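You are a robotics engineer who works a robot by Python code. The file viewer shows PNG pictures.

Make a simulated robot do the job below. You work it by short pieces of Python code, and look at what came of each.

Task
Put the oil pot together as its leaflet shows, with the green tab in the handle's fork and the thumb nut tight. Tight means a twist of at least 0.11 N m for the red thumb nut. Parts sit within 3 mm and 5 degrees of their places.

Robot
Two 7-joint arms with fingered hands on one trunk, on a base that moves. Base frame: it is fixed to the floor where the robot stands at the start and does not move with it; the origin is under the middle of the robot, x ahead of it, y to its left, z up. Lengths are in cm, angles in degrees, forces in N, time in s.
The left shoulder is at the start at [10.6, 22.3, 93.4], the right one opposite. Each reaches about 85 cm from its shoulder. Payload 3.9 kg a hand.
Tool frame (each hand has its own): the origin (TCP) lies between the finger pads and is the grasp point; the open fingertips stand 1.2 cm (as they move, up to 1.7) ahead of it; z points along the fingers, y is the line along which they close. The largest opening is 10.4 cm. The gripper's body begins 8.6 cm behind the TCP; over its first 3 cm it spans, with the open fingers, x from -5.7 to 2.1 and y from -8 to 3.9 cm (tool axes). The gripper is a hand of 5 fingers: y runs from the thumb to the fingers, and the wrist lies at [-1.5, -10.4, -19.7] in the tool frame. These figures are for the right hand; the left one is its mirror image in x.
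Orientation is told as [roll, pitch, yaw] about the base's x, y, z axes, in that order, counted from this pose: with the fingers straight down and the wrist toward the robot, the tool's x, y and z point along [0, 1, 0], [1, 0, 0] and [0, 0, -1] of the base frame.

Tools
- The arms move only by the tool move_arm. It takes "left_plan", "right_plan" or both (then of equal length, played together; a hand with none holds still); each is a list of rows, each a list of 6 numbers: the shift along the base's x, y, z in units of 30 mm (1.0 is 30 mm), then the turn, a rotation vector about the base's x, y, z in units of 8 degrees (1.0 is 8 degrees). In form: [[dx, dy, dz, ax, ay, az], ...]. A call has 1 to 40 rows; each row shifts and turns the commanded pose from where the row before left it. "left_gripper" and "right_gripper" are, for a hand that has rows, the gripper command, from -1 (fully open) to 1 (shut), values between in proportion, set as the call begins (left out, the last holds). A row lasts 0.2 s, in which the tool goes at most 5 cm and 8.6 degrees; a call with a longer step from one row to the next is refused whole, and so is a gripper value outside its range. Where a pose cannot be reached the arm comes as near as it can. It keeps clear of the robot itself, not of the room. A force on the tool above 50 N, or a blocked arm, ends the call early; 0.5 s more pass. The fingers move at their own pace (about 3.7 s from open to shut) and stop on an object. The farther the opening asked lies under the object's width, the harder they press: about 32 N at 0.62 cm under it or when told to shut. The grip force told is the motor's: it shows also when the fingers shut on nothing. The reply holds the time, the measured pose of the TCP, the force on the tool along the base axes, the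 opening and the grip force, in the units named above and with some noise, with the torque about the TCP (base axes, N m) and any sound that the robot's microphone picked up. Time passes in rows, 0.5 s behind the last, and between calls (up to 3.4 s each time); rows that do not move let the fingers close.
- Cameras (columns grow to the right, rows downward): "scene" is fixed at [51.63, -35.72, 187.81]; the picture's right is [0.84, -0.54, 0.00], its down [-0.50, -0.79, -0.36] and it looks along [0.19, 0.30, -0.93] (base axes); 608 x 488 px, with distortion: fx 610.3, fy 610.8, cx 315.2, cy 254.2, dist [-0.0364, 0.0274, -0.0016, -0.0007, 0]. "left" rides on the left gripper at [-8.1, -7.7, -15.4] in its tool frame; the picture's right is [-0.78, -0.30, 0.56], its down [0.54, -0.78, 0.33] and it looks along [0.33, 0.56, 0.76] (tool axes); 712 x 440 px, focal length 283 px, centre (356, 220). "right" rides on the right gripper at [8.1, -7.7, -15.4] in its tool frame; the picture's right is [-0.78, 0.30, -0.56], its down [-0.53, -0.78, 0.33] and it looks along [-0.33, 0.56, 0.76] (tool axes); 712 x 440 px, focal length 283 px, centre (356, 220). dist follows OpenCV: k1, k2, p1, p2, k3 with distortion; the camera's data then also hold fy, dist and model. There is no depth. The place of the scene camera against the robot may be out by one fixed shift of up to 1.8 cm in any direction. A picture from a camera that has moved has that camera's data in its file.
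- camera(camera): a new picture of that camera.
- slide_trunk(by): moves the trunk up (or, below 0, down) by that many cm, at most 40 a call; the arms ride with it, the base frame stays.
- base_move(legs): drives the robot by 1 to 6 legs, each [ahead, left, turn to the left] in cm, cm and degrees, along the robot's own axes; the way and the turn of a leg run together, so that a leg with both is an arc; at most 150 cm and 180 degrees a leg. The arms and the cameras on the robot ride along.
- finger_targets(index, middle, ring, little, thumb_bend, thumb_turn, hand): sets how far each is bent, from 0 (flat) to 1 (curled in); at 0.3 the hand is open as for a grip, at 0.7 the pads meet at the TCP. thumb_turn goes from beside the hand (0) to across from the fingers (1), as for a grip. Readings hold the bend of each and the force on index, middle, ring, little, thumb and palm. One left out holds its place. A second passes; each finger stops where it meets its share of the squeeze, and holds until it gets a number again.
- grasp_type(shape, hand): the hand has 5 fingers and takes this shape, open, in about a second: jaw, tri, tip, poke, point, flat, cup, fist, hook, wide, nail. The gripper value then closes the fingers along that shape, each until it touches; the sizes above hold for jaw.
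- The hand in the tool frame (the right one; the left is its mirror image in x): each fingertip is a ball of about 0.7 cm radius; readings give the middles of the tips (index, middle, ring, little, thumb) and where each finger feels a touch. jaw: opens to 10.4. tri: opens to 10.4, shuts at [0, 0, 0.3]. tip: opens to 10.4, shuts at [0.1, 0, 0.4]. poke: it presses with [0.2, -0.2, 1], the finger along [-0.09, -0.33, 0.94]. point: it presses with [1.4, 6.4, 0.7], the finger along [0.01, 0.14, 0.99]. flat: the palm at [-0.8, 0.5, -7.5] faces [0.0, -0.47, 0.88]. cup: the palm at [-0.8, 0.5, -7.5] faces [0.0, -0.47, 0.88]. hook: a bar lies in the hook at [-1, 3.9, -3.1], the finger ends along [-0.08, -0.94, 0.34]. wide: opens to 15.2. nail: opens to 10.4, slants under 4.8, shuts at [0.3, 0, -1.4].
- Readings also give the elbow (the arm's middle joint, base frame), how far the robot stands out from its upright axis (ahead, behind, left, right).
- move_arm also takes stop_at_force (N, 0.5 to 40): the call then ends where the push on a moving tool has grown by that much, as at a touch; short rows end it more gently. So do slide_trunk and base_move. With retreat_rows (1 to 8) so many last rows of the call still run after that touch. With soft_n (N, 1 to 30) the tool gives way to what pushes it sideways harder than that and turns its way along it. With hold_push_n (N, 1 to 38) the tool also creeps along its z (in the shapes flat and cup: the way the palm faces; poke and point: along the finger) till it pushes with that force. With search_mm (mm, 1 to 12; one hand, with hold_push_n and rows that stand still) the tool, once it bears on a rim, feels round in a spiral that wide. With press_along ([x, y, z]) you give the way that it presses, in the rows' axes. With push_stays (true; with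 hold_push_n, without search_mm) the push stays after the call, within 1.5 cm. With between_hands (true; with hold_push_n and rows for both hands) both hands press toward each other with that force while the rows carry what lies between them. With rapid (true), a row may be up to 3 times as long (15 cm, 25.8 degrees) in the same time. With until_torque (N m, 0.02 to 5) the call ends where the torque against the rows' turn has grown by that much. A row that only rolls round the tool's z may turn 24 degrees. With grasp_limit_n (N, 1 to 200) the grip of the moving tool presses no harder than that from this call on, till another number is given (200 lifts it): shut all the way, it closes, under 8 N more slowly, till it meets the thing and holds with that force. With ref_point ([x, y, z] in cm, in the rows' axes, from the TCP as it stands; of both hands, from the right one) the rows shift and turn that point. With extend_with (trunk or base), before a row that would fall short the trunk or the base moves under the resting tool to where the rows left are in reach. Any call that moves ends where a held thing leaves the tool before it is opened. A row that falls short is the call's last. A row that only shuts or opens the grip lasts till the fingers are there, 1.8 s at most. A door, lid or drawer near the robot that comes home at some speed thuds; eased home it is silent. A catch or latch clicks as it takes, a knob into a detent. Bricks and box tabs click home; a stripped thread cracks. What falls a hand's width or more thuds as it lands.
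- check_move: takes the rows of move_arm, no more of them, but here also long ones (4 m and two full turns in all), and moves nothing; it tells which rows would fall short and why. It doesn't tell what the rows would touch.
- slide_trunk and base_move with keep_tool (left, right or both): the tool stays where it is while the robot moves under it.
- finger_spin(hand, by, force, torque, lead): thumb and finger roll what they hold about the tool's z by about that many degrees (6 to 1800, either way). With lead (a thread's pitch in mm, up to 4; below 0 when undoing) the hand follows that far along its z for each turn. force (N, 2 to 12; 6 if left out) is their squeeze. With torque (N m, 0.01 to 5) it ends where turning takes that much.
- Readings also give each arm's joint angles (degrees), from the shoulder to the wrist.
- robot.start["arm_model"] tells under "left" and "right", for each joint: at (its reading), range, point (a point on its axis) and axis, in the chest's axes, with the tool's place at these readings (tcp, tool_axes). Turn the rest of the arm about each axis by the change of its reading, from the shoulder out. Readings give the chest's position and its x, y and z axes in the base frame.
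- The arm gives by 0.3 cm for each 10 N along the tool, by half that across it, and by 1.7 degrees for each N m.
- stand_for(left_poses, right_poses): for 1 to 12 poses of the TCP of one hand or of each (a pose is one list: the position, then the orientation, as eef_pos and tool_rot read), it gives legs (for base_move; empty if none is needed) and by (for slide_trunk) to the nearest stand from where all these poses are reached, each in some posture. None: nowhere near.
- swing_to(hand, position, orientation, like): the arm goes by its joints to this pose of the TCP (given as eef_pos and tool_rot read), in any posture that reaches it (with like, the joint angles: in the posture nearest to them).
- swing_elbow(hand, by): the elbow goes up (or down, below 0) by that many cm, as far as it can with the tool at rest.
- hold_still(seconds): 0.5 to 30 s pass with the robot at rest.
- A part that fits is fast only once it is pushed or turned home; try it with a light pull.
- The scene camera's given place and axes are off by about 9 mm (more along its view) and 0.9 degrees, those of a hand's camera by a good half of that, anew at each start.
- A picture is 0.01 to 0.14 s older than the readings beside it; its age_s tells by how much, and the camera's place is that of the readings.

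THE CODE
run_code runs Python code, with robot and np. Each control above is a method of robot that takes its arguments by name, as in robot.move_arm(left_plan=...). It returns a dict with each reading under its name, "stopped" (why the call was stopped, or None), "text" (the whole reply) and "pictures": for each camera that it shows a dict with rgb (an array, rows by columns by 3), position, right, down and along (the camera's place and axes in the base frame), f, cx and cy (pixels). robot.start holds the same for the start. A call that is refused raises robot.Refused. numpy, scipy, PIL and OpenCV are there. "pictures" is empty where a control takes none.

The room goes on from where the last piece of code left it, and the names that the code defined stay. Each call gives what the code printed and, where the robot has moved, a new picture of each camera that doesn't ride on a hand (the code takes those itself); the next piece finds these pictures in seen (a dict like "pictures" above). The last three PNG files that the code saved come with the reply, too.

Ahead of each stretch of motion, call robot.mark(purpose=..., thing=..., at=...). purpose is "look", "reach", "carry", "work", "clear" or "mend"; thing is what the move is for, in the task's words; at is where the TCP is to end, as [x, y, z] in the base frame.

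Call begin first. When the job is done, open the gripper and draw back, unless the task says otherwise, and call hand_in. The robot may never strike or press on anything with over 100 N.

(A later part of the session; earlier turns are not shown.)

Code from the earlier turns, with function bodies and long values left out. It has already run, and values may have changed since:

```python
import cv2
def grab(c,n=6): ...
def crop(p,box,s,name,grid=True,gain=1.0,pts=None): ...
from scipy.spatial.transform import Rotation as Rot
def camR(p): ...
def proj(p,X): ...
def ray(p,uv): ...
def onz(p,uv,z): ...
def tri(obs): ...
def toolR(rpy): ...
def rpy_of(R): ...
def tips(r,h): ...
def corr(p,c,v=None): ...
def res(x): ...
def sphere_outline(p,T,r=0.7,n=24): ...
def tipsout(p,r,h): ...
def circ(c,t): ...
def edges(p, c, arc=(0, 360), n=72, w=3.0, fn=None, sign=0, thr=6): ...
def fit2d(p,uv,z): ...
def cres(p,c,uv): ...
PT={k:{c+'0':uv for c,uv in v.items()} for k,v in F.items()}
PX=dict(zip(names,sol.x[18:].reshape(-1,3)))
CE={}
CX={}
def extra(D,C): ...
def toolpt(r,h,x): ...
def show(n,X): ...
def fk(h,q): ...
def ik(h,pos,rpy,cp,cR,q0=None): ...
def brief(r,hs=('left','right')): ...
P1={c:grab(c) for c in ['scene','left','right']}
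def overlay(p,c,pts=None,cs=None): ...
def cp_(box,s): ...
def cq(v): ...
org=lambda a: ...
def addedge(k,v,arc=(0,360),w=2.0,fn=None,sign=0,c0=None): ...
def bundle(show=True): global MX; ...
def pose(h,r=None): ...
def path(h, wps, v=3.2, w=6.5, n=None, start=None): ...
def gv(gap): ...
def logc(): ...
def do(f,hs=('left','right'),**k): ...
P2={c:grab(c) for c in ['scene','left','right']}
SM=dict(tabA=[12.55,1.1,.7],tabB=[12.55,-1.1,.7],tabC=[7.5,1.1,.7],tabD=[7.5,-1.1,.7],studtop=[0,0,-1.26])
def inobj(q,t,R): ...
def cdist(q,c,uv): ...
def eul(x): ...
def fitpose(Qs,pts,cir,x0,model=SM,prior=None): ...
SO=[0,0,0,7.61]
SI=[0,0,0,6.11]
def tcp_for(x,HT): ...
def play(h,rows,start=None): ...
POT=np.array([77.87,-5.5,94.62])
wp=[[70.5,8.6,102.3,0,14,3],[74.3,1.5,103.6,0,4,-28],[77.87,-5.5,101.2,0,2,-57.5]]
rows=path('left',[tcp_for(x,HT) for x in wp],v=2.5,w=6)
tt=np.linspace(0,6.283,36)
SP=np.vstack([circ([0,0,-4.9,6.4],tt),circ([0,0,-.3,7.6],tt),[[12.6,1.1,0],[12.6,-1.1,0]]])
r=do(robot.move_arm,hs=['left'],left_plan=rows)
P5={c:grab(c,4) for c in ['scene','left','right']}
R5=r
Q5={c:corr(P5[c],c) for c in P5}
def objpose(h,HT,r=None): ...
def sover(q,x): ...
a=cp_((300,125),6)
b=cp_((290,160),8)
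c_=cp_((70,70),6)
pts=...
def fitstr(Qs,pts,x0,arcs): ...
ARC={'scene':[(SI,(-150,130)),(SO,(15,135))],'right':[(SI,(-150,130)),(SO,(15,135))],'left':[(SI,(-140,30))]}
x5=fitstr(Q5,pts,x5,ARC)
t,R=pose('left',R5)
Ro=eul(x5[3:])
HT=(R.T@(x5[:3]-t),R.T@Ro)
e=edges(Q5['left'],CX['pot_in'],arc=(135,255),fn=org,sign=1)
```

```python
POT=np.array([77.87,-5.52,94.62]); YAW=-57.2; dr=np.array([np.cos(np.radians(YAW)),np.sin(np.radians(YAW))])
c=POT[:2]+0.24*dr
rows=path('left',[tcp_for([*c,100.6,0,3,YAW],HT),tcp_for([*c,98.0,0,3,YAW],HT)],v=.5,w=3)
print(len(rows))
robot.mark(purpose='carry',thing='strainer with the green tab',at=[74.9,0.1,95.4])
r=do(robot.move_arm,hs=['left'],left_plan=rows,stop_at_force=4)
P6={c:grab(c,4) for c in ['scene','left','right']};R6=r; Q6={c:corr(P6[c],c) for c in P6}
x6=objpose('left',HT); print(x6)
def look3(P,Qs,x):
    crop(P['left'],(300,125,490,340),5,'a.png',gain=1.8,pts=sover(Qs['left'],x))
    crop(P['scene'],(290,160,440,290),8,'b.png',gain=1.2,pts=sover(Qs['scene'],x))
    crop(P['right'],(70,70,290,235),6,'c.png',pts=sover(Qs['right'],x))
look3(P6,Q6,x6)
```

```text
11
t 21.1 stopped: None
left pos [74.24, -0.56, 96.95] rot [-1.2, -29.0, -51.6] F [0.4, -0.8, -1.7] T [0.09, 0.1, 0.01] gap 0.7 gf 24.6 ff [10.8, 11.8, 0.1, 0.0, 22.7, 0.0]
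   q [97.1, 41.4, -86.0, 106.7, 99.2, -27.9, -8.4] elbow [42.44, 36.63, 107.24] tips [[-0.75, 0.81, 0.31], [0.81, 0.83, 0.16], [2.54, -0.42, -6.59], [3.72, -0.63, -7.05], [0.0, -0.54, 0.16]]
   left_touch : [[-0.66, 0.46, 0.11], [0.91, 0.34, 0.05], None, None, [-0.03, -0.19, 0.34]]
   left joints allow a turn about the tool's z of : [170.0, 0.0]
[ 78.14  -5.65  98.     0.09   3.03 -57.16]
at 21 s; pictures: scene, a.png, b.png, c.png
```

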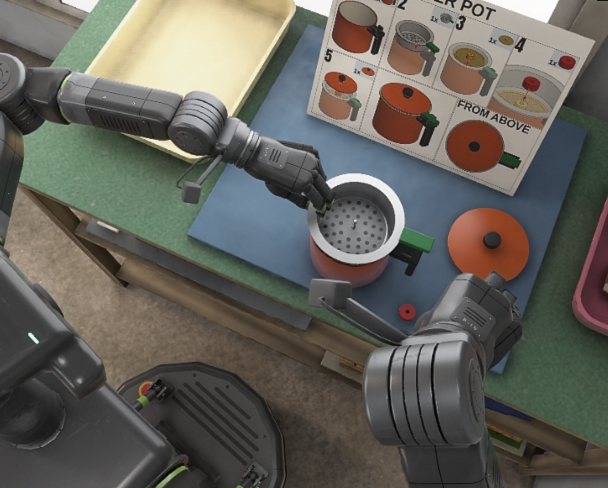

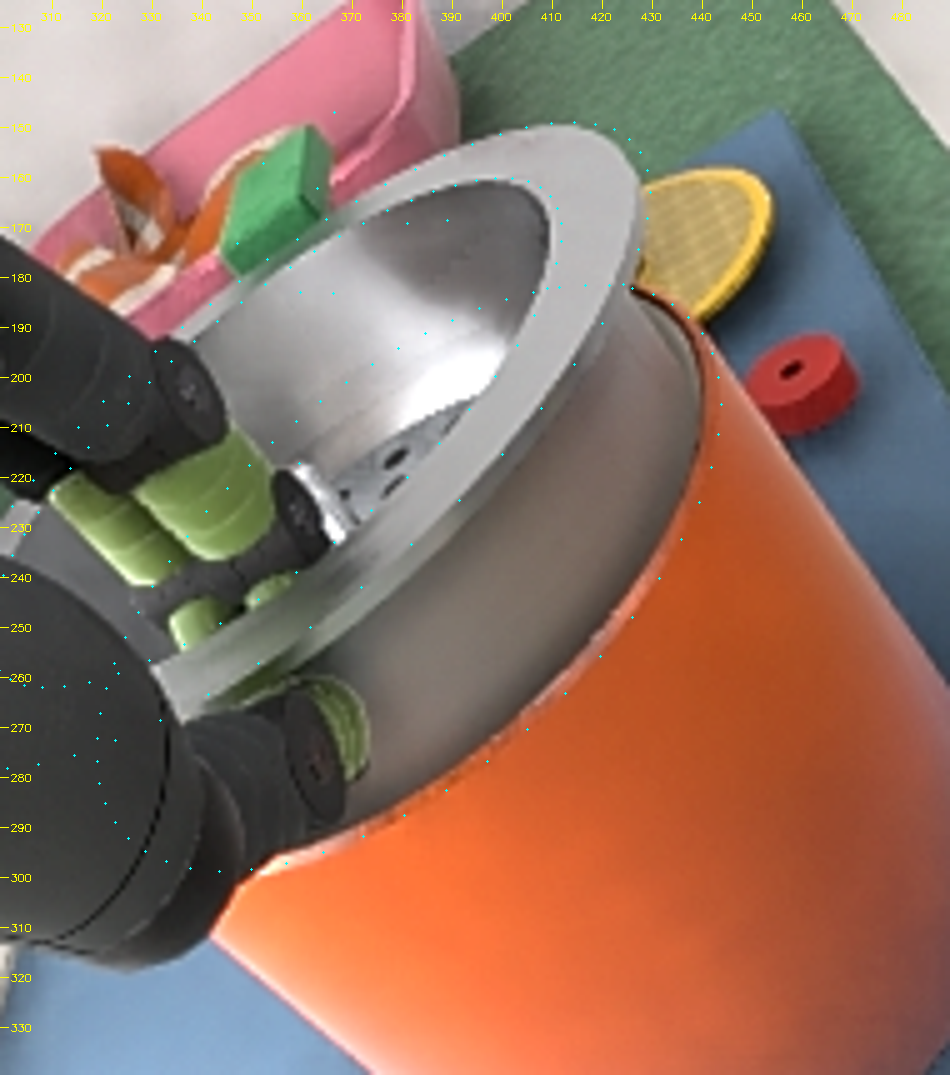

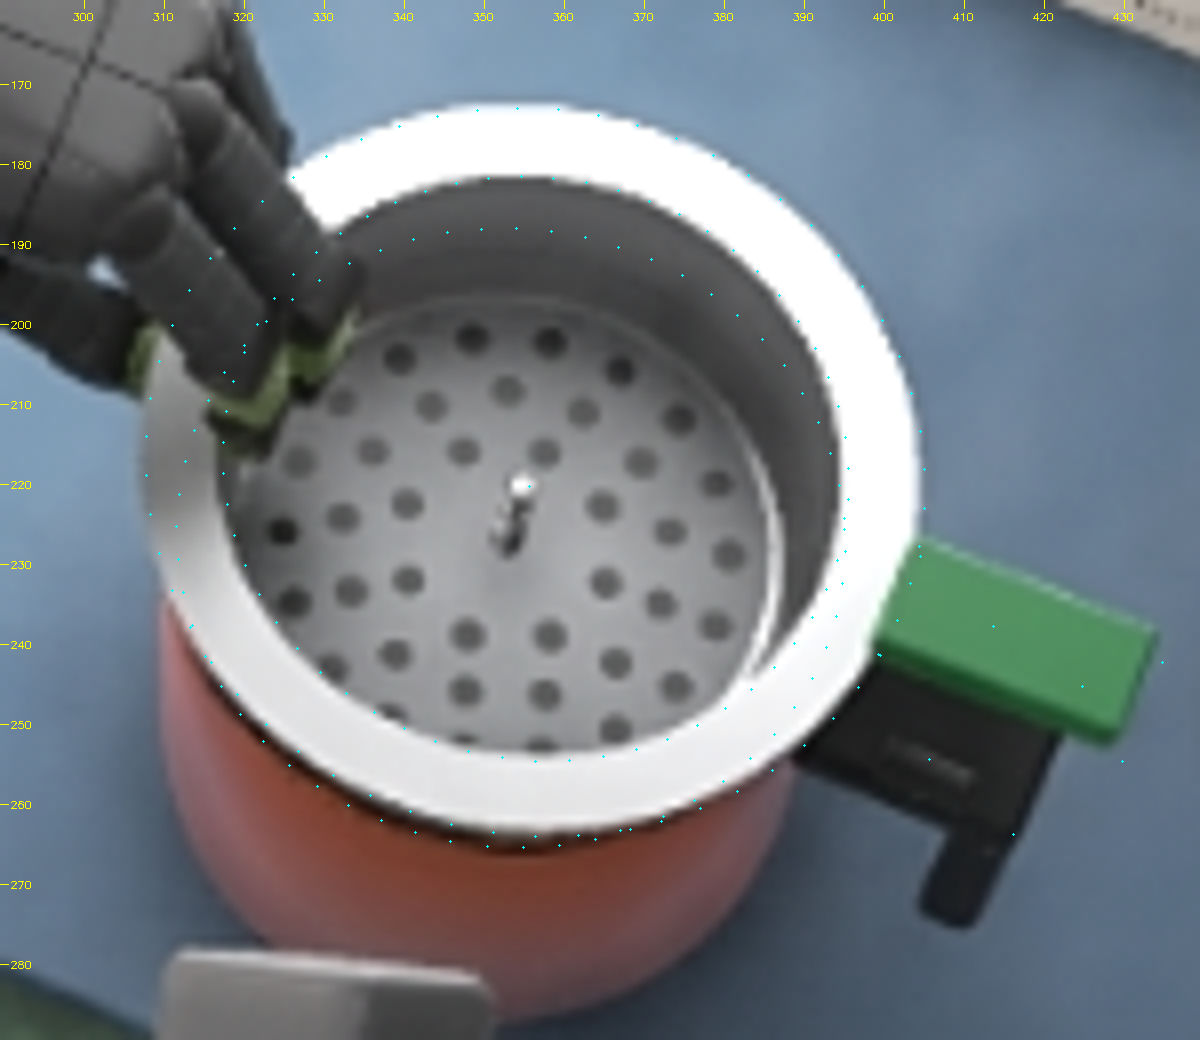

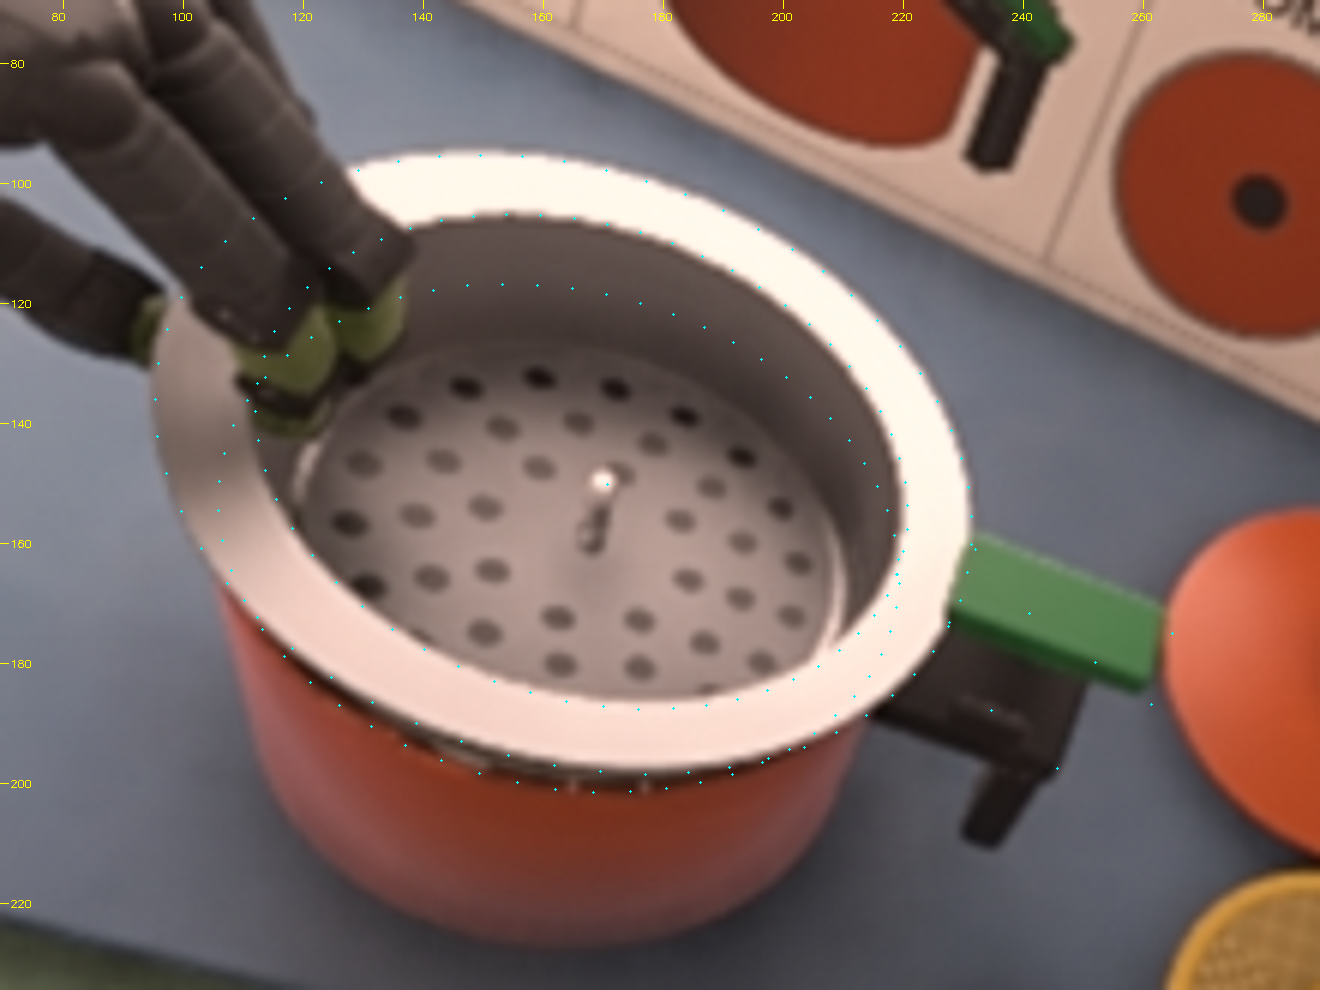

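```python
a=cp_((300,125),5)
pts={'left':dict(tabB=a(308,122),tabC=a(221,253),tabD=a(302,198)),'scene':dict(tabA=b(1159,628),tabB=b(1116,735),tabC=b(915,533),tabD=b(873,638),studtop=b(522,484)),'right':dict(tabB=c_(1146,683),tabC=c_(972,530),tabD=c_(948,606),studtop=c_(603,481))}
x6=fitstr(Q6,pts,x6,ARC); print(x6)
t,R=pose('left',R6); Ro=eul(x6[3:]); HT=(R.T@(x6[:3]-t),R.T@Ro); print(HT)
print('tips in strainer frame',(tips(R6,'left')-x6[:3])@Ro, tips(R6,'left'))
print('tab at prongs',x6[:3]+Ro@[9.5,0,0],'fork',(np.array([84.4,-12.71])+[81.72,-14.285])/2)
tg=[*(POT[:2]+.25*dr),96.0,0,5,YAW]; print(tcp_for(tg,HT), 'thumb',np.array(tg[:3])+eul(tg[3:])@((tips(R6,'left')-x6[:3])@Ro)[4],'tab',np.array(tg[:3])+eul(tg[3:])@[9.3,0,0],np.array(tg[:3])+eul(tg[3:])@[11.5,0,0])
```

```text
rms 0.4257185986063791 max 1.0073031827800492
rms 0.20878778672280818 max 1.235788316877347
rms 0.19630566759780474 max 1.2821719343078257
[ 78.12  -5.45  97.96  -0.45   1.87 -55.3 ]
(array([0.05, 5.95, 2.14]), array([[-0.05,  1.  , -0.01],
       [ 0.86,  0.05,  0.51],
       [ 0.51,  0.02, -0.86]]))
tips in strainer frame [[ -5.3   -1.1   -1.06]
 [ -5.45   0.46  -0.94]
 [-10.08   2.     4.19]
 [-10.56   3.16   4.46]
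 [ -6.58  -0.42  -1.63]] [[ 74.18  -1.7   97.09]
 [ 75.38  -0.7   97.2 ]
 [ 74.14   3.87 102.46]
 [ 74.83   4.92 102.74]
 [ 73.99  -0.25  96.55]]
tab at prongs [ 83.53 -13.26  97.65] fork [ 83.06 -13.5 ]
(array([74.27, -0.67, 95.33]), array([ -0.48, -25.9 , -53.86])) thumb [74.02 -0.33 94.95] tab [ 83.02 -13.52  95.19] [ 84.21 -15.36  95.  ]
at 21 s; pictures: none, as the robot has not moved
```

```python
tg=[*(POT[:2]+.3*dr),96.42,0,6.7,YAW]
rows=path('left',[tcp_for(tg,HT)],v=.35,w=1.5); print(len(rows),robot.check_move(left_plan=rows)['text'])
robot.mark(purpose='carry',thing='strainer with the green tab',at=tcp_for(tg,HT)[0].round(1).tolist())
r=do(robot.move_arm,hs=['left'],left_plan=rows,stop_at_force=3)
P7={c:grab(c,4) for c in ['scene','left','right']};R7=r; Q7={c:corr(P7[c],c) for c in P7}
x7=objpose('left',HT); print(x7); look3(P7,Q7,x7)
```

```text
6 every row is in reach
left fingertips at the last pose, as now bent (base frame): [[74.0, -1.8, 96.0], [75.2, -0.9, 96.1], [74.4, 3.3, 101.8], [75.1, 4.3, 102.1], [73.9, -0.3, 95.6]]
t 22.5 stopped: None
left pos [74.15, -0.69, 96.0] rot [-0.4, -24.1, -53.6] F [-0.9, 0.8, -0.9] T [0.11, 0.07, -0.01] gap 0.78 gf 25.7 ff [10.3, 12.7, 0.0, 0.0, 22.4, 0.0]
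   q [98.3, 39.1, -86.5, 104.4, 100.5, -33.0, -10.1] elbow [43.14, 35.68, 107.8] tips [[-0.75, 0.81, 0.31], [1.02, 0.76, 0.16], [2.54, -0.42, -6.59], [3.72, -0.63, -7.05], [0.12, -0.62, 0.1]]
   left_touch : [[-0.65, 0.47, 0.11], [1.11, 0.43, -0.08], None, None, [0.09, -0.21, 0.29]]
   left joints allow a turn about the tool's z of : [160.0, 0.0]
[ 77.92  -5.75  96.48  -0.03   6.8  -56.91]
at 23 s; pictures: scene, a.png, b.png, c.png
```

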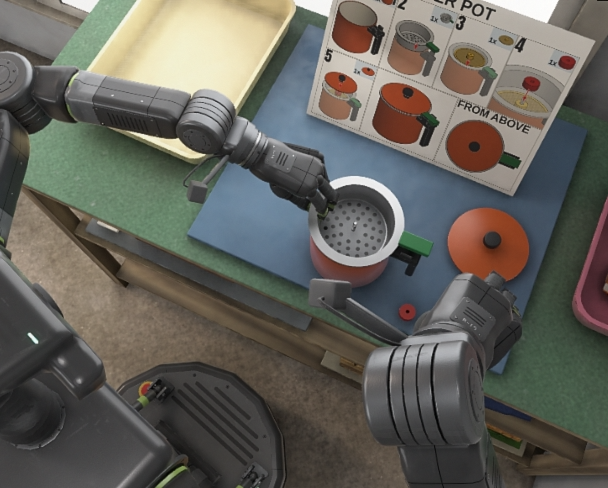

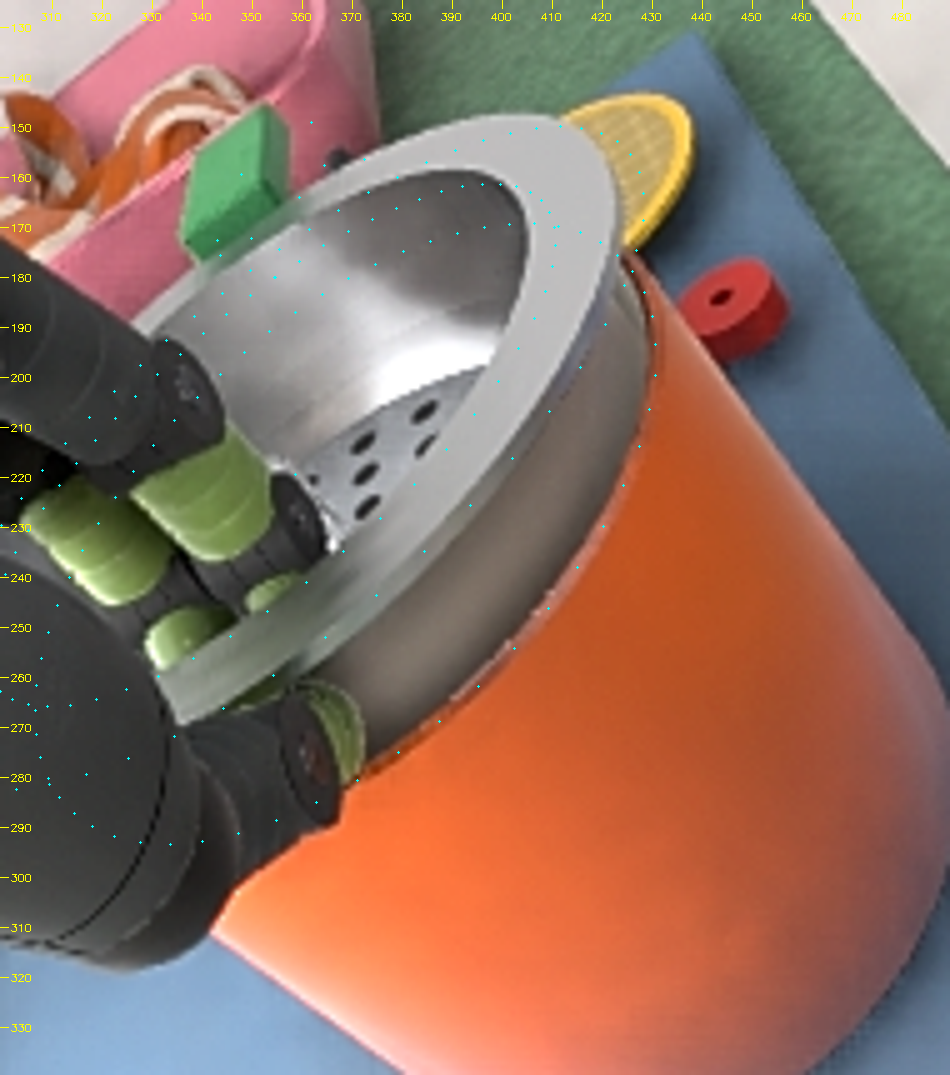

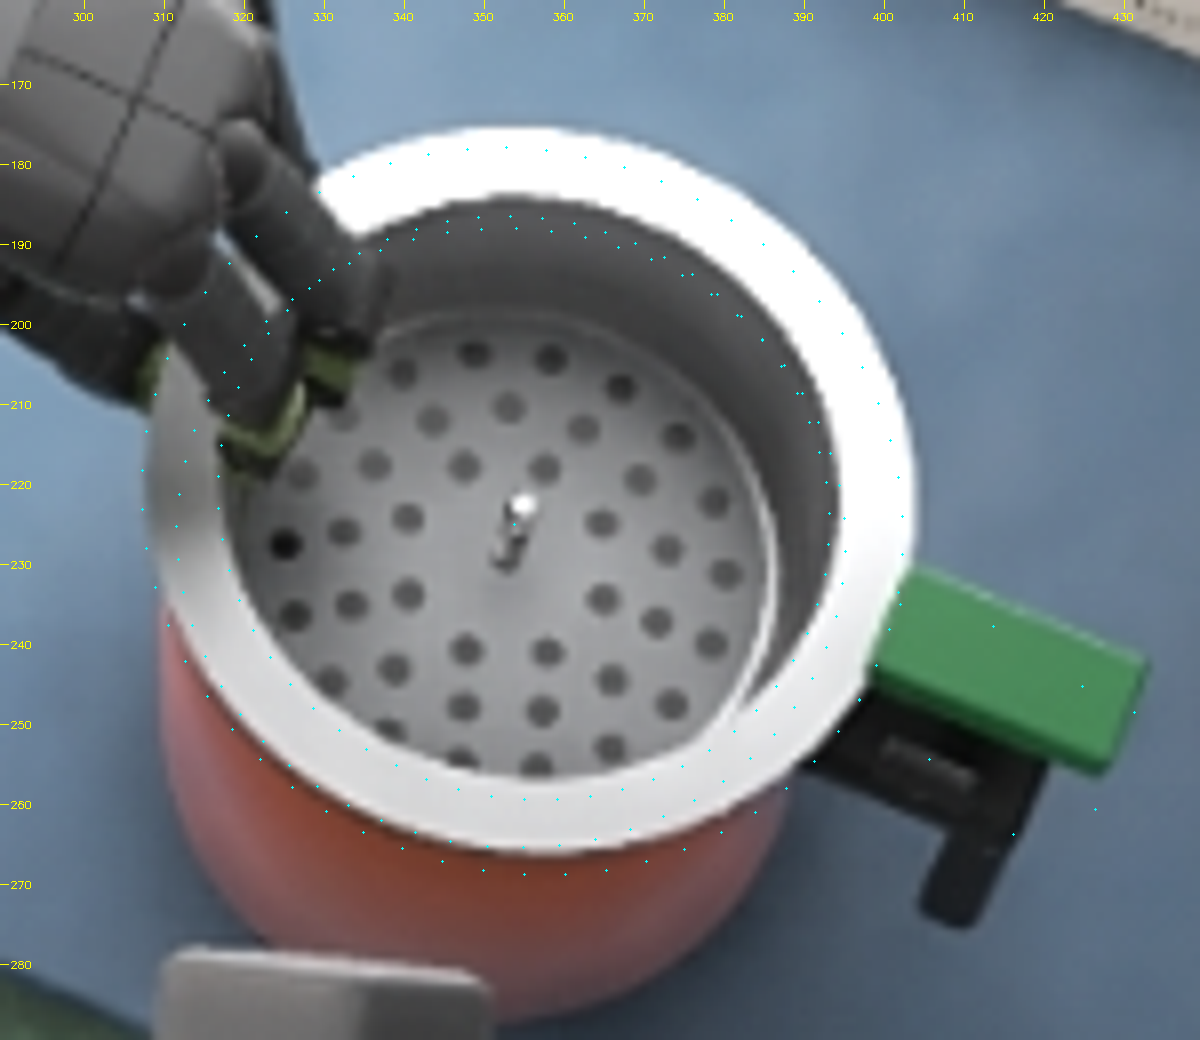

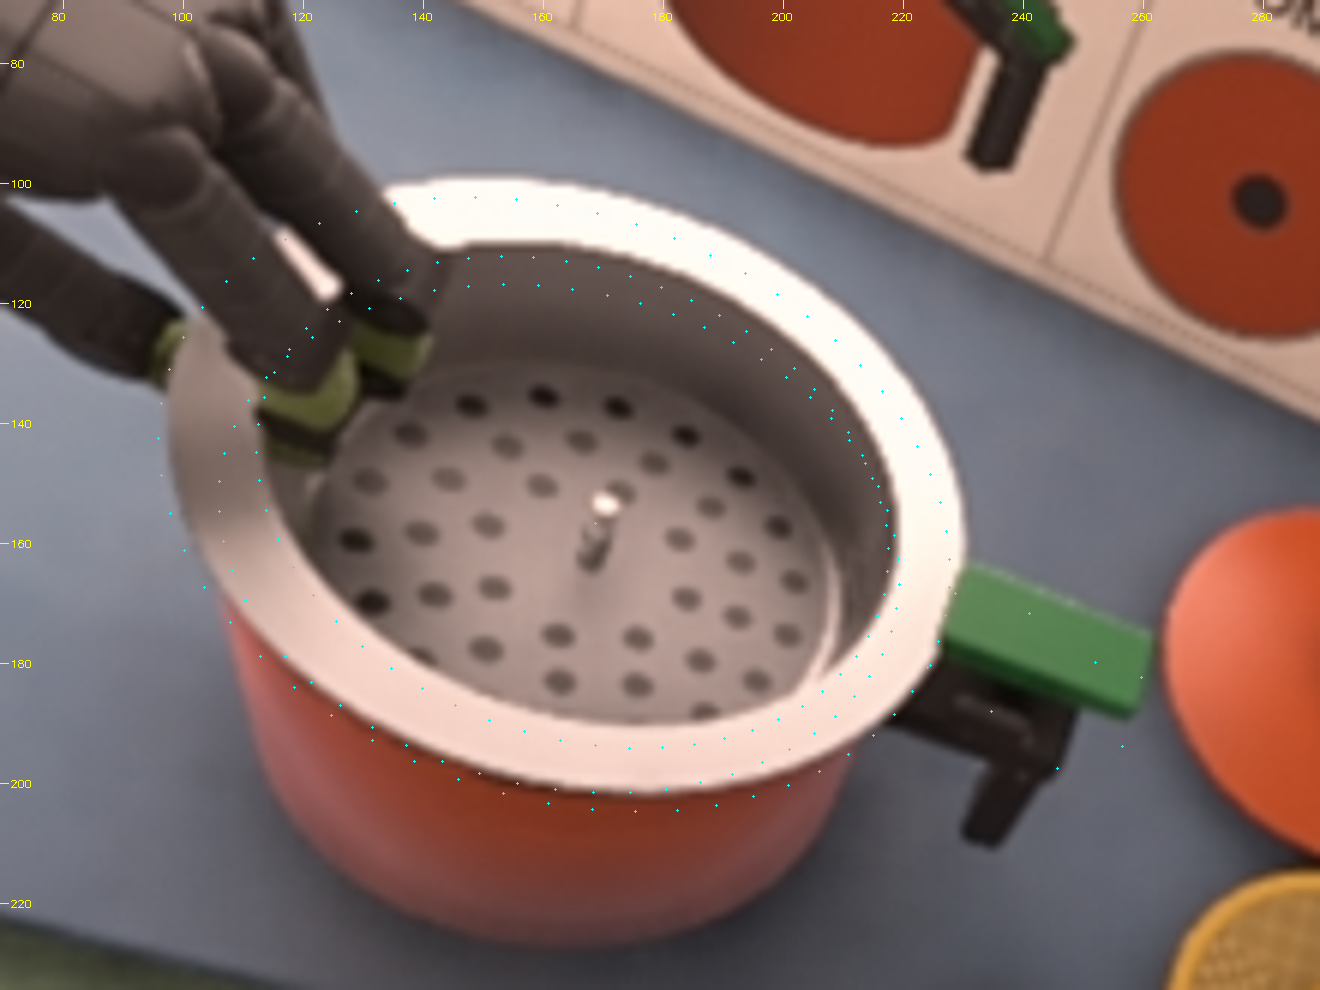

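```python
pts={'left':dict(tabB=a(265,102),tabC=a(182,238),tabD=a(264,181)),'scene':dict(tabA=b(1150,660),tabB=b(1107,765),tabC=b(911,563),tabD=b(868,667),studtop=b(523,504)),'right':dict(tabA=c_(1155,637),tabB=c_(1137,710),tabC=c_(966,561),tabD=c_(941,637),studtop=c_(606,504))}
x7=fitstr(Q7,pts,x7,ARC); print(x7)
t,R=pose('left',R7); Ro=eul(x7[3:]); HT=(R.T@(x7[:3]-t),R.T@Ro); print(HT)
print('tips in strainer frame',(tips(R7,'left')-x7[:3])@Ro, tips(R7,'left'))
FK=np.array([83.06,-13.5]); lat=np.array([-dr[1],dr[0]])
X=x7[:3]+Ro@[9.5,0,0]; print('tab at prongs',X,'lateral',(X[:2]-FK)@lat,'centre along/lat',(x7[:2]-POT[:2])@dr,(x7[:2]-POT[:2])@lat)
# has the pot moved?
def shift(A,B,box):
    x0,y0,x1,y1=box; g=lambda p:cv2.cvtColor(p['rgb'],cv2.COLOR_RGB2GRAY).astype(np.float32)
    W=np.array([[1,0,x0],[0,1,y0]],np.float32); cc,W=cv2.findTransformECC(g(A)[y0:y1,x0:x1],g(B),W,cv2.MOTION_TRANSLATION,(3,100,1e-5),None,1); return (W[:,2]-[x0,y0]).round(2),round(cc,3)
print(shift(P1['scene'],P7['scene'],(400,266,420,280)),shift(P1['scene'],P7['scene'],(356,272,385,290)),shift(P2['right'],P7['right'],(120,205,245,230)),shift(P2['right'],P7['right'],(260,150,330,270)))
print(P1['right']['position'],P7['right']['position'],P1['right']['along'].tolist(),P7['right']['along'].tolist())
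```

```text
rms 0.3777607360619241 max 0.8926570798240618
rms 0.19264001003887052 max 1.0970264647699537
rms 0.17175453989749564 max 1.1161007790773283
[ 78.16  -5.58  96.92   1.02   3.74 -55.69]
(array([0.33, 6.14, 1.74]), array([[-0.03,  1.  , -0.03],
       [ 0.88,  0.04,  0.47],
       [ 0.47, -0.01, -0.88]]))
tips in strainer frame [[ -5.34  -1.29  -1.2 ]
 [ -5.51   0.47  -1.14]
 [ -9.76   2.     4.24]
 [-10.2    3.17   4.52]
 [ -6.73  -0.48  -1.7 ]] [[ 74.06  -1.83  96.05]
 [ 75.42  -0.7   96.16]
 [ 74.41   3.31 101.83]
 [ 75.14   4.32 102.15]
 [ 73.93  -0.2   95.65]]
tab at prongs [ 83.5  -13.41  96.3 ] lateral 0.41790689075232235 centre along/lat 0.20834373878328885 0.20794957163165625
(array([-0.01, -0.  ]), 0.999) (array([-0.03,  0.04]), 0.998) (array([ 0.31, -0.08]), 0.992) (array([0.14, 0.02]), 0.996)
[ 61.35 -23.57 138.24] [ 61.23 -23.46 138.16] [0.6263, -0.1564, -0.7638] [0.6288, -0.1567, -0.7617]
at 23 s; pictures: none, as the robot has not moved
```

```python
YAW=-58.0; dr=np.array([np.cos(np.radians(YAW)),np.sin(np.radians(YAW))]); lat=np.array([-dr[1],dr[0]]); FK=POT[:2]+9.5*dr
tg=[*(POT[:2]+.15*dr+.03*lat),96.85,0.5,4.0,YAW]
print(tcp_for(tg,HT))
rows=path('left',[tcp_for(tg,HT)],v=.15,w=.9)
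robot.mark(purpose='carry',thing='strainer with the green tab',at=tcp_for(tg,HT)[0].round(1).tolist())
r=do(robot.move_arm,hs=['left'],left_plan=rows,stop_at_force=3)
P8={c:grab(c,4) for c in ['scene','left','right']};R8=r; Q8={c:corr(P8[c],c) for c in P8}
x8=objpose('left',HT); print(x8); look3(P8,Q8,x8)
```

```text
(array([74.16, -0.58, 95.96]), array([ -0.96, -23.82, -55.65]))
t 24.3 stopped: stopped in row 5 (left hand): the force on the tool changed by as much as was asked; the commanded pose now lies on the row's line, as far along as the tool got
left pos [74.19, -0.56, 95.99] rot [-0.8, -24.0, -55.8] F [0.5, -0.2, -1.2] T [0.11, 0.07, 0.02] gap 0.82 gf 25.6 ff [11.0, 11.9, 0.0, 0.0, 23.3, 0.0]
   q [96.5, 38.6, -84.2, 102.3, 105.1, -35.3, -16.4] elbow [43.59, 35.24, 107.29] tips [[-0.64, 0.75, 0.24], [1.07, 0.68, 0.17], [2.54, -0.42, -6.59], [3.72, -0.63, -7.05], [0.12, -0.62, 0.1]]
   left_touch : [[-0.62, 0.52, 0.0], [1.1, 0.39, -0.02], None, None, [0.16, -0.21, 0.26]]
   left joints allow a turn about the tool's z of : [160.0, -10.0]
   stopped in row 5 (left hand) : the force on the tool changed by as much as was asked; the commanded pose now lies on the row's line, as far along as the tool got
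[ 78.    -5.61  96.9    0.65   3.83 -58.08]
at 24 s; pictures: scene, a.png, b.png, c.png
```

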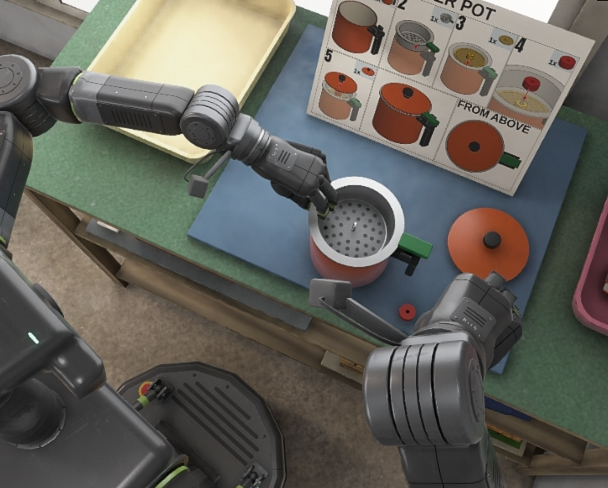

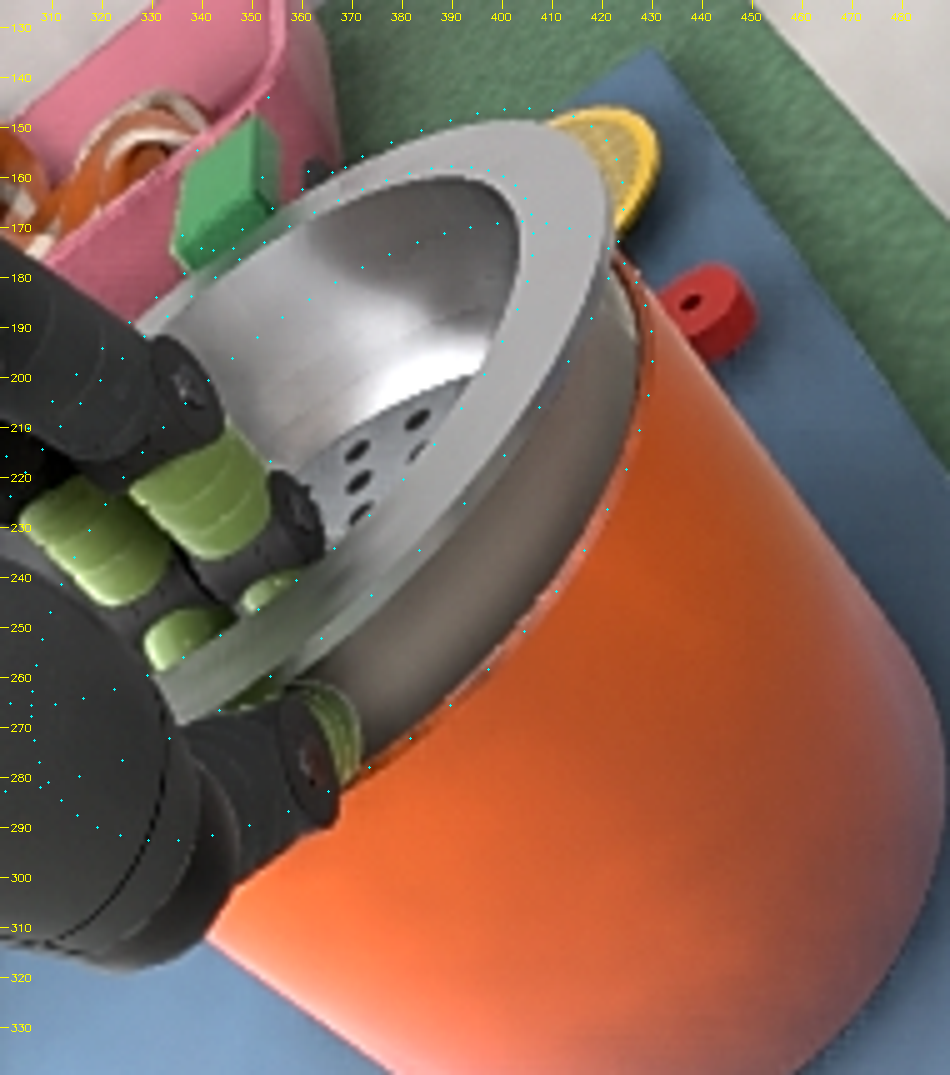

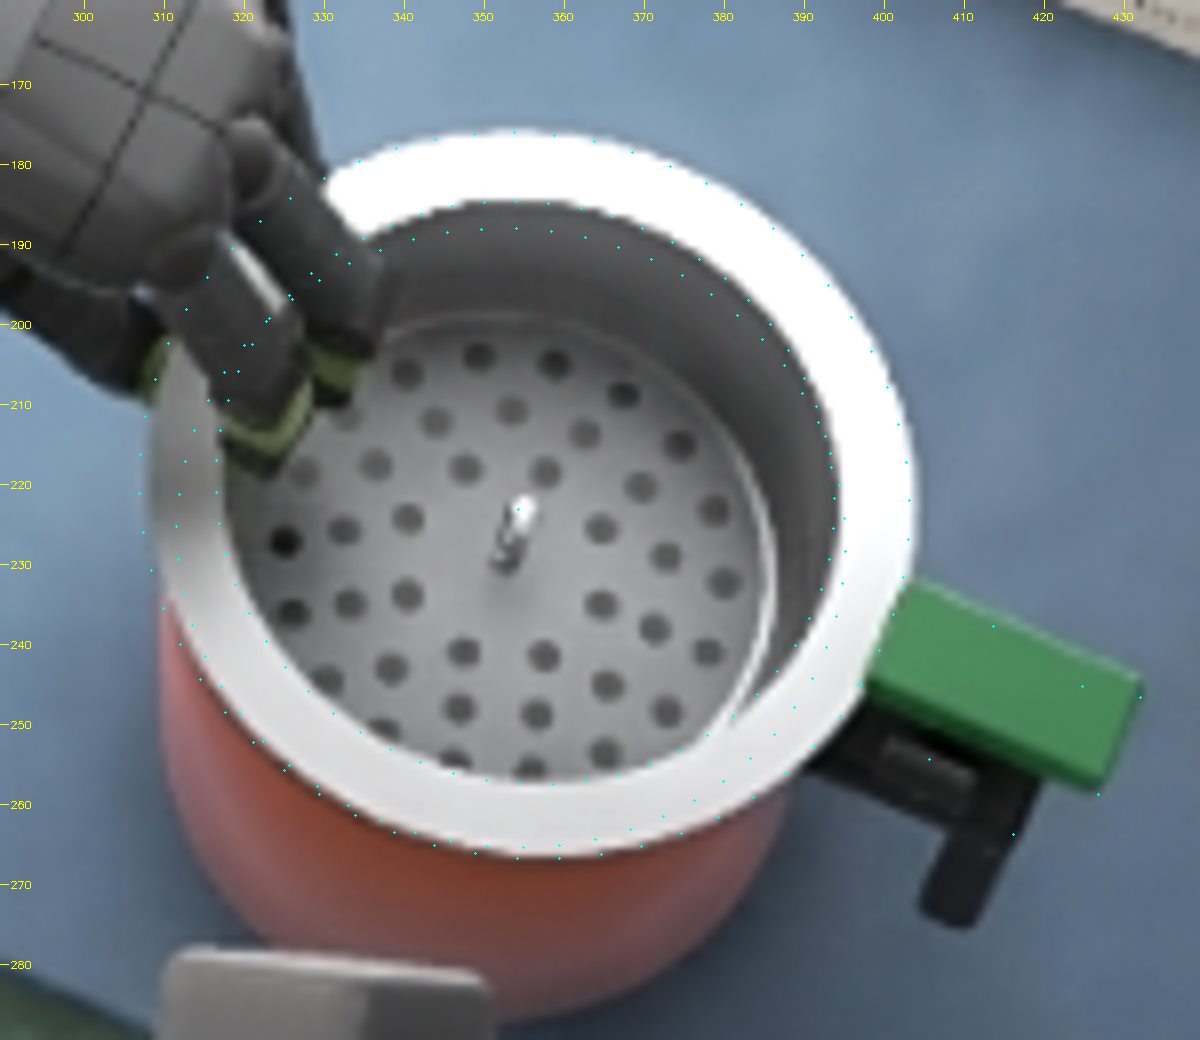

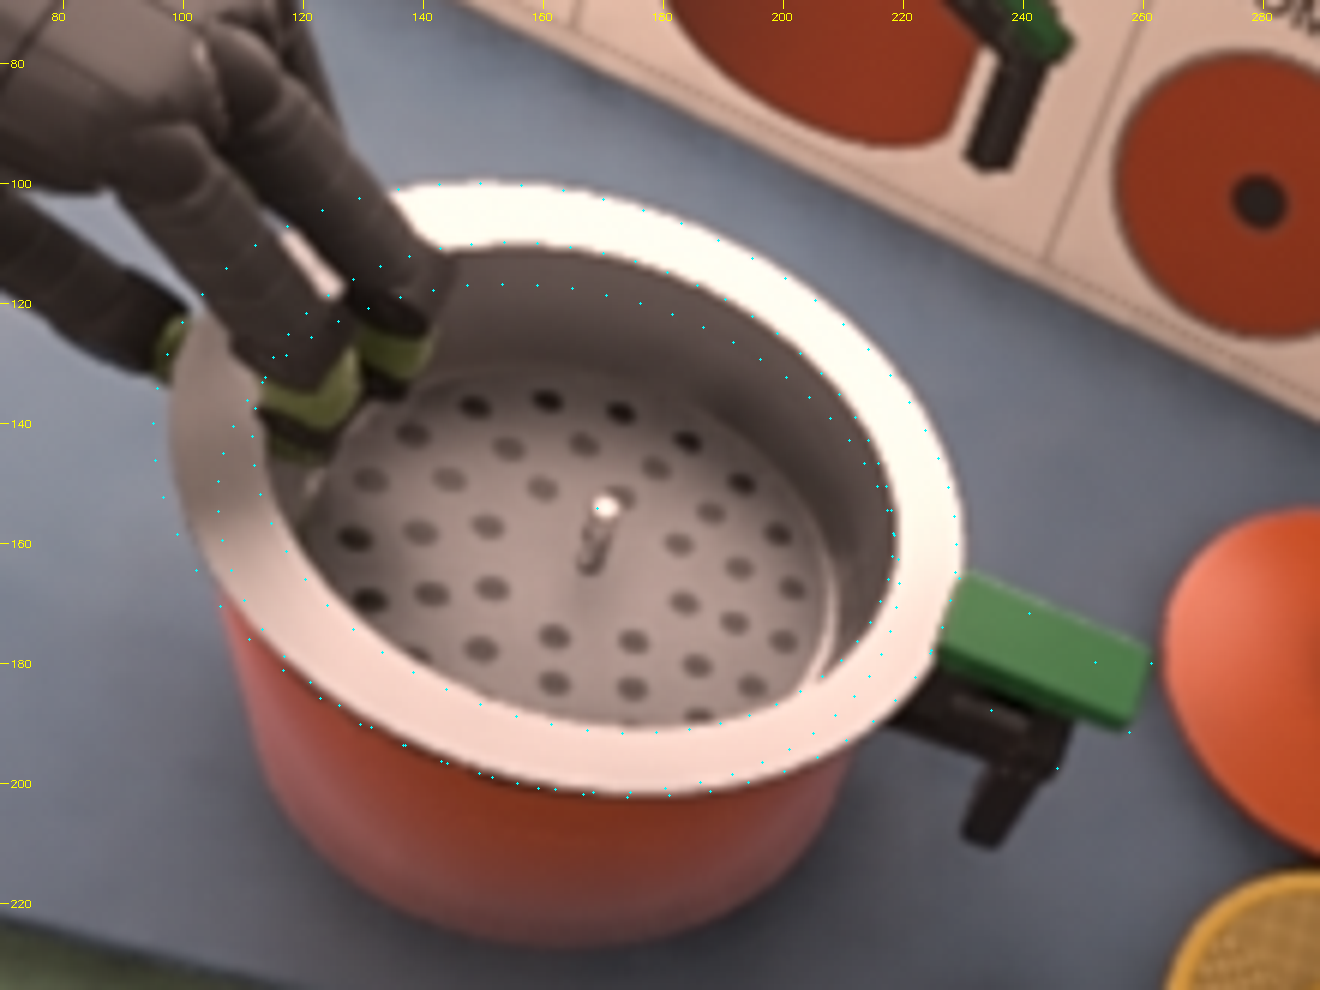

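```python
pts={'left':dict(tabB=a(255,112),tabC=a(172,249),tabD=a(254,190)),'scene':dict(tabA=b(1145,679),tabB=b(1100,783),tabC=b(909,574),tabD=b(864,678),studtop=b(524,506)),'right':dict(tabA=c_(1151,652),tabB=c_(1130,724),tabC=c_(965,569),tabD=c_(937,644),studtop=c_(606,506))}
x8=fitstr(Q8,pts,x8,ARC); print(x8)
t,R=pose('left',R8); Ro=eul(x8[3:]); HT=(R.T@(x8[:3]-t),R.T@Ro); print(HT)
X=x8[:3]+Ro@[9.5,0,0]; print('tab at prongs',X,'lateral',(X[:2]-FK)@lat,'centre along/lat',(x8[:2]-POT[:2])@dr,(x8[:2]-POT[:2])@lat)
# near prong outer top corner
sN=cp_((375,215),14)(508,583); rN=cp_((200,135),8)(323,446)
X,e=tri([(Q8['scene'],sN),(Q8['right'],rN),(Q8['left'],a(315,160))]); print(X,e,(X[:2]-POT[:2])@dr,(X[:2]-POT[:2])@lat)
crop(P8['left'],(325,135,385,190),16,'a.png',gain=2.2)
crop(P8['scene'],(380,220,440,280),14,'b.png',gain=2.2)
crop(P8['right'],(210,155,270,215),14,'c.png',gain=2.2)
```

```text
rms 0.38245271860936664 max 0.8264669160116114
rms 0.1851495261494716 max 1.1477298612688855
rms 0.17959836680739646 max 1.204691879075881
[ 78.23  -5.56  96.76   0.06   4.05 -57.15]
(array([0.56, 6.17, 1.89]), array([[-0.02,  1.  , -0.02],
       [ 0.88,  0.02,  0.47],
       [ 0.47, -0.01, -0.88]]))
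tab at prongs [ 83.37 -13.52  96.09] lateral 0.425746395953717 centre along/lat 0.22583206370003844 0.2854723641844103
[ 82.13 -15.01  95.71] [array([-0.3,  0.6]), array([0. , 0.1]), array([-1. ,  0.3])] 10.311267861239449 -1.4141683569718881
at 24 s; pictures: a.png, b.png, c.png
```

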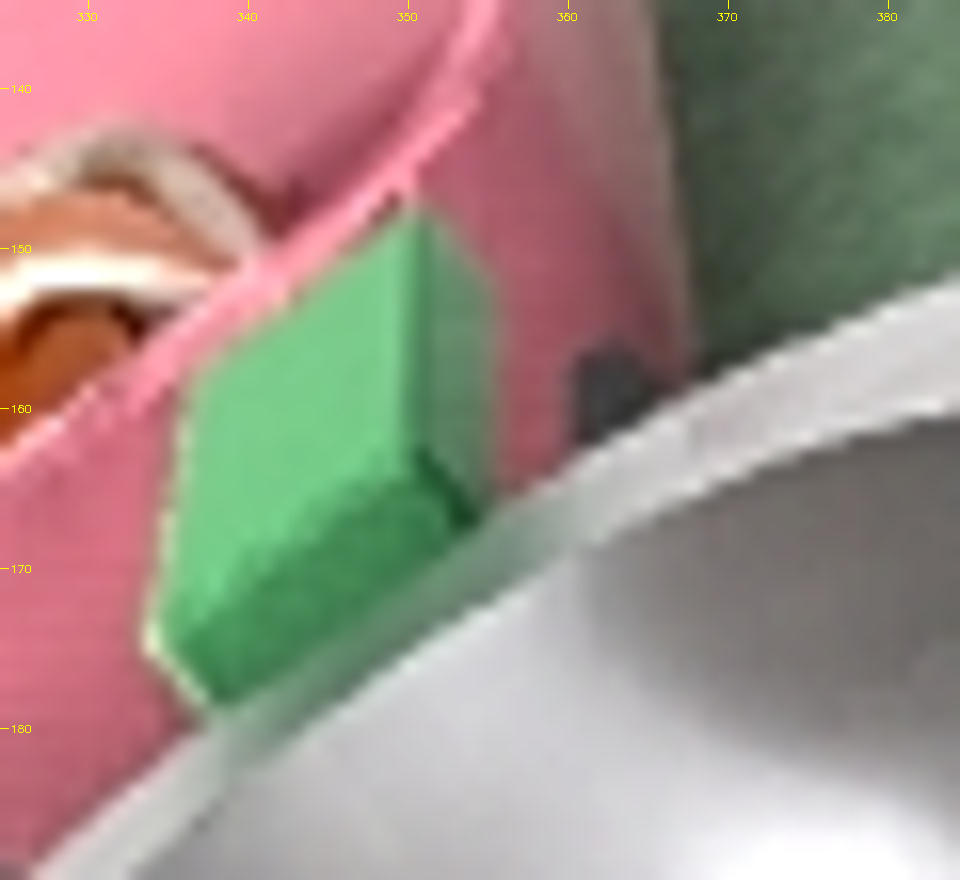

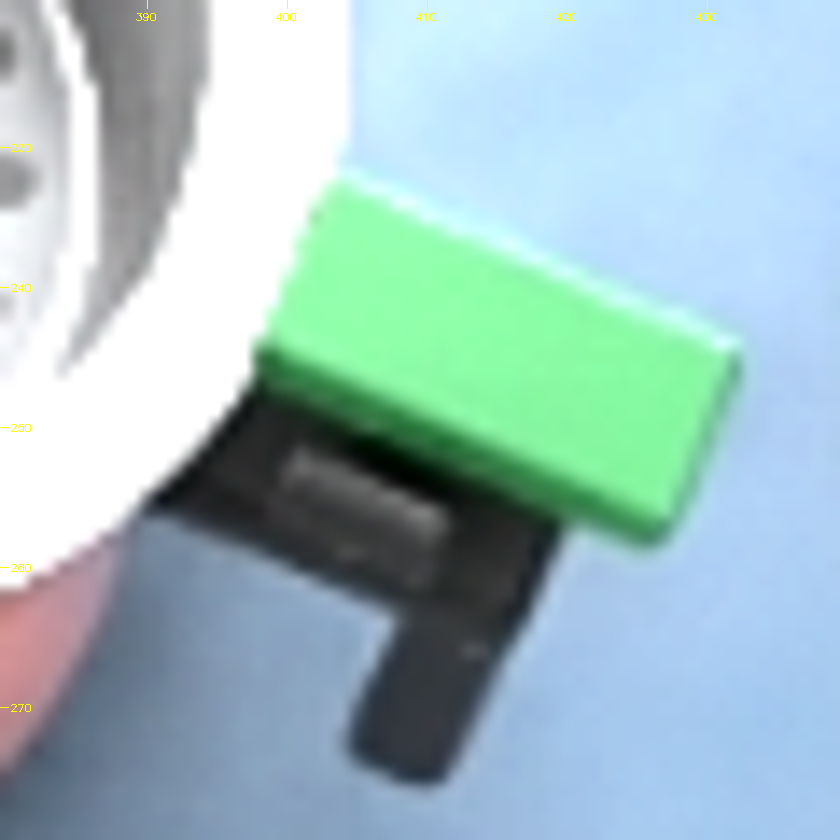

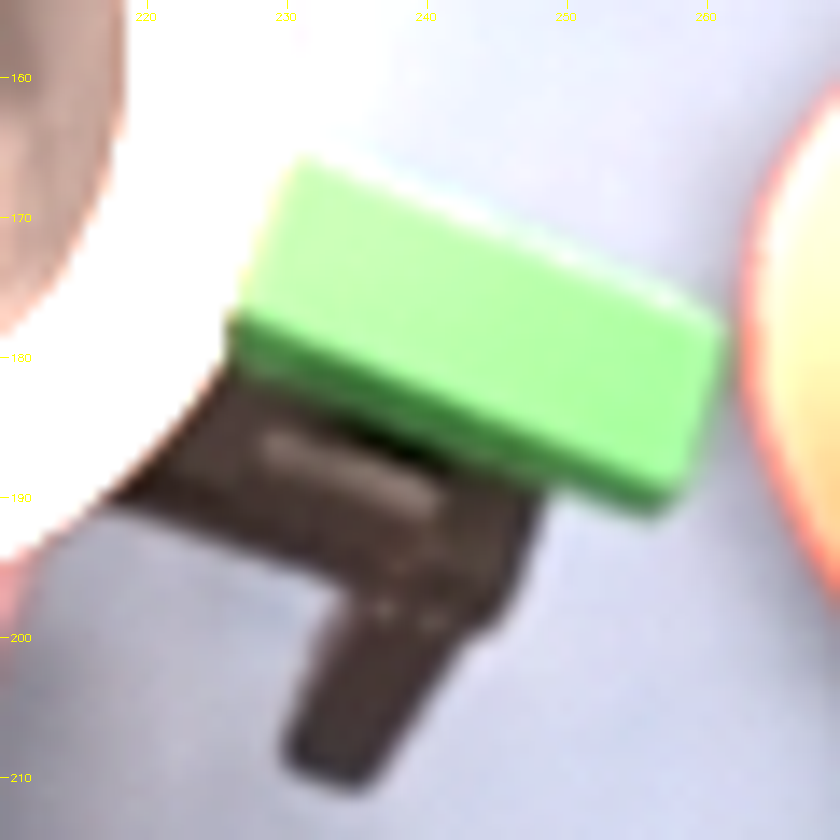

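```python
tg=x8.copy(); tg[:2]+=-0.07*lat; tg[2]-=0.22; tg[5]-=1.7
rows=path('left',[tcp_for(tg,HT)],n=3)
robot.mark(purpose='carry',thing='strainer with the green tab',at=tcp_for(tg,HT)[0].round(1).tolist())
r=do(robot.move_arm,hs=['left'],left_plan=rows)
P9={c:grab(c,4) for c in ['scene','left','right']};R9=r; Q9={c:corr(P9[c],c) for c in P9}
x9=objpose('left',HT); print(x9); look3(P9,Q9,x9)
```

```text
t 25.3 stopped: None
left pos [74.35, -0.41, 95.93] rot [-0.7, -24.0, -57.6] F [0.3, -1.1, 2.8] T [0.06, 0.08, 0.0] gap 0.89 gf 25.0 ff [12.6, 13.2, 0.0, 0.0, 30.2, 0.0]
   q [95.4, 38.3, -82.9, 101.1, 107.6, -37.0, -20.3] elbow [43.41, 35.37, 106.68] tips [[-0.7, 0.89, 0.37], [1.07, 0.68, 0.17], [2.54, -0.42, -6.59], [3.72, -0.63, -7.05], [0.08, -0.46, 0.01]]
   left_touch : [[-0.7, 0.49, 0.05], [1.06, 0.38, 0.06], None, None, [0.08, -0.2, 0.38]]
   left joints allow a turn about the tool's z of : [160.0, -10.0]
[ 78.24  -5.53  96.7    0.15   4.05 -58.9 ]
at 25 s; pictures: scene, a.png, b.png, c.png
```

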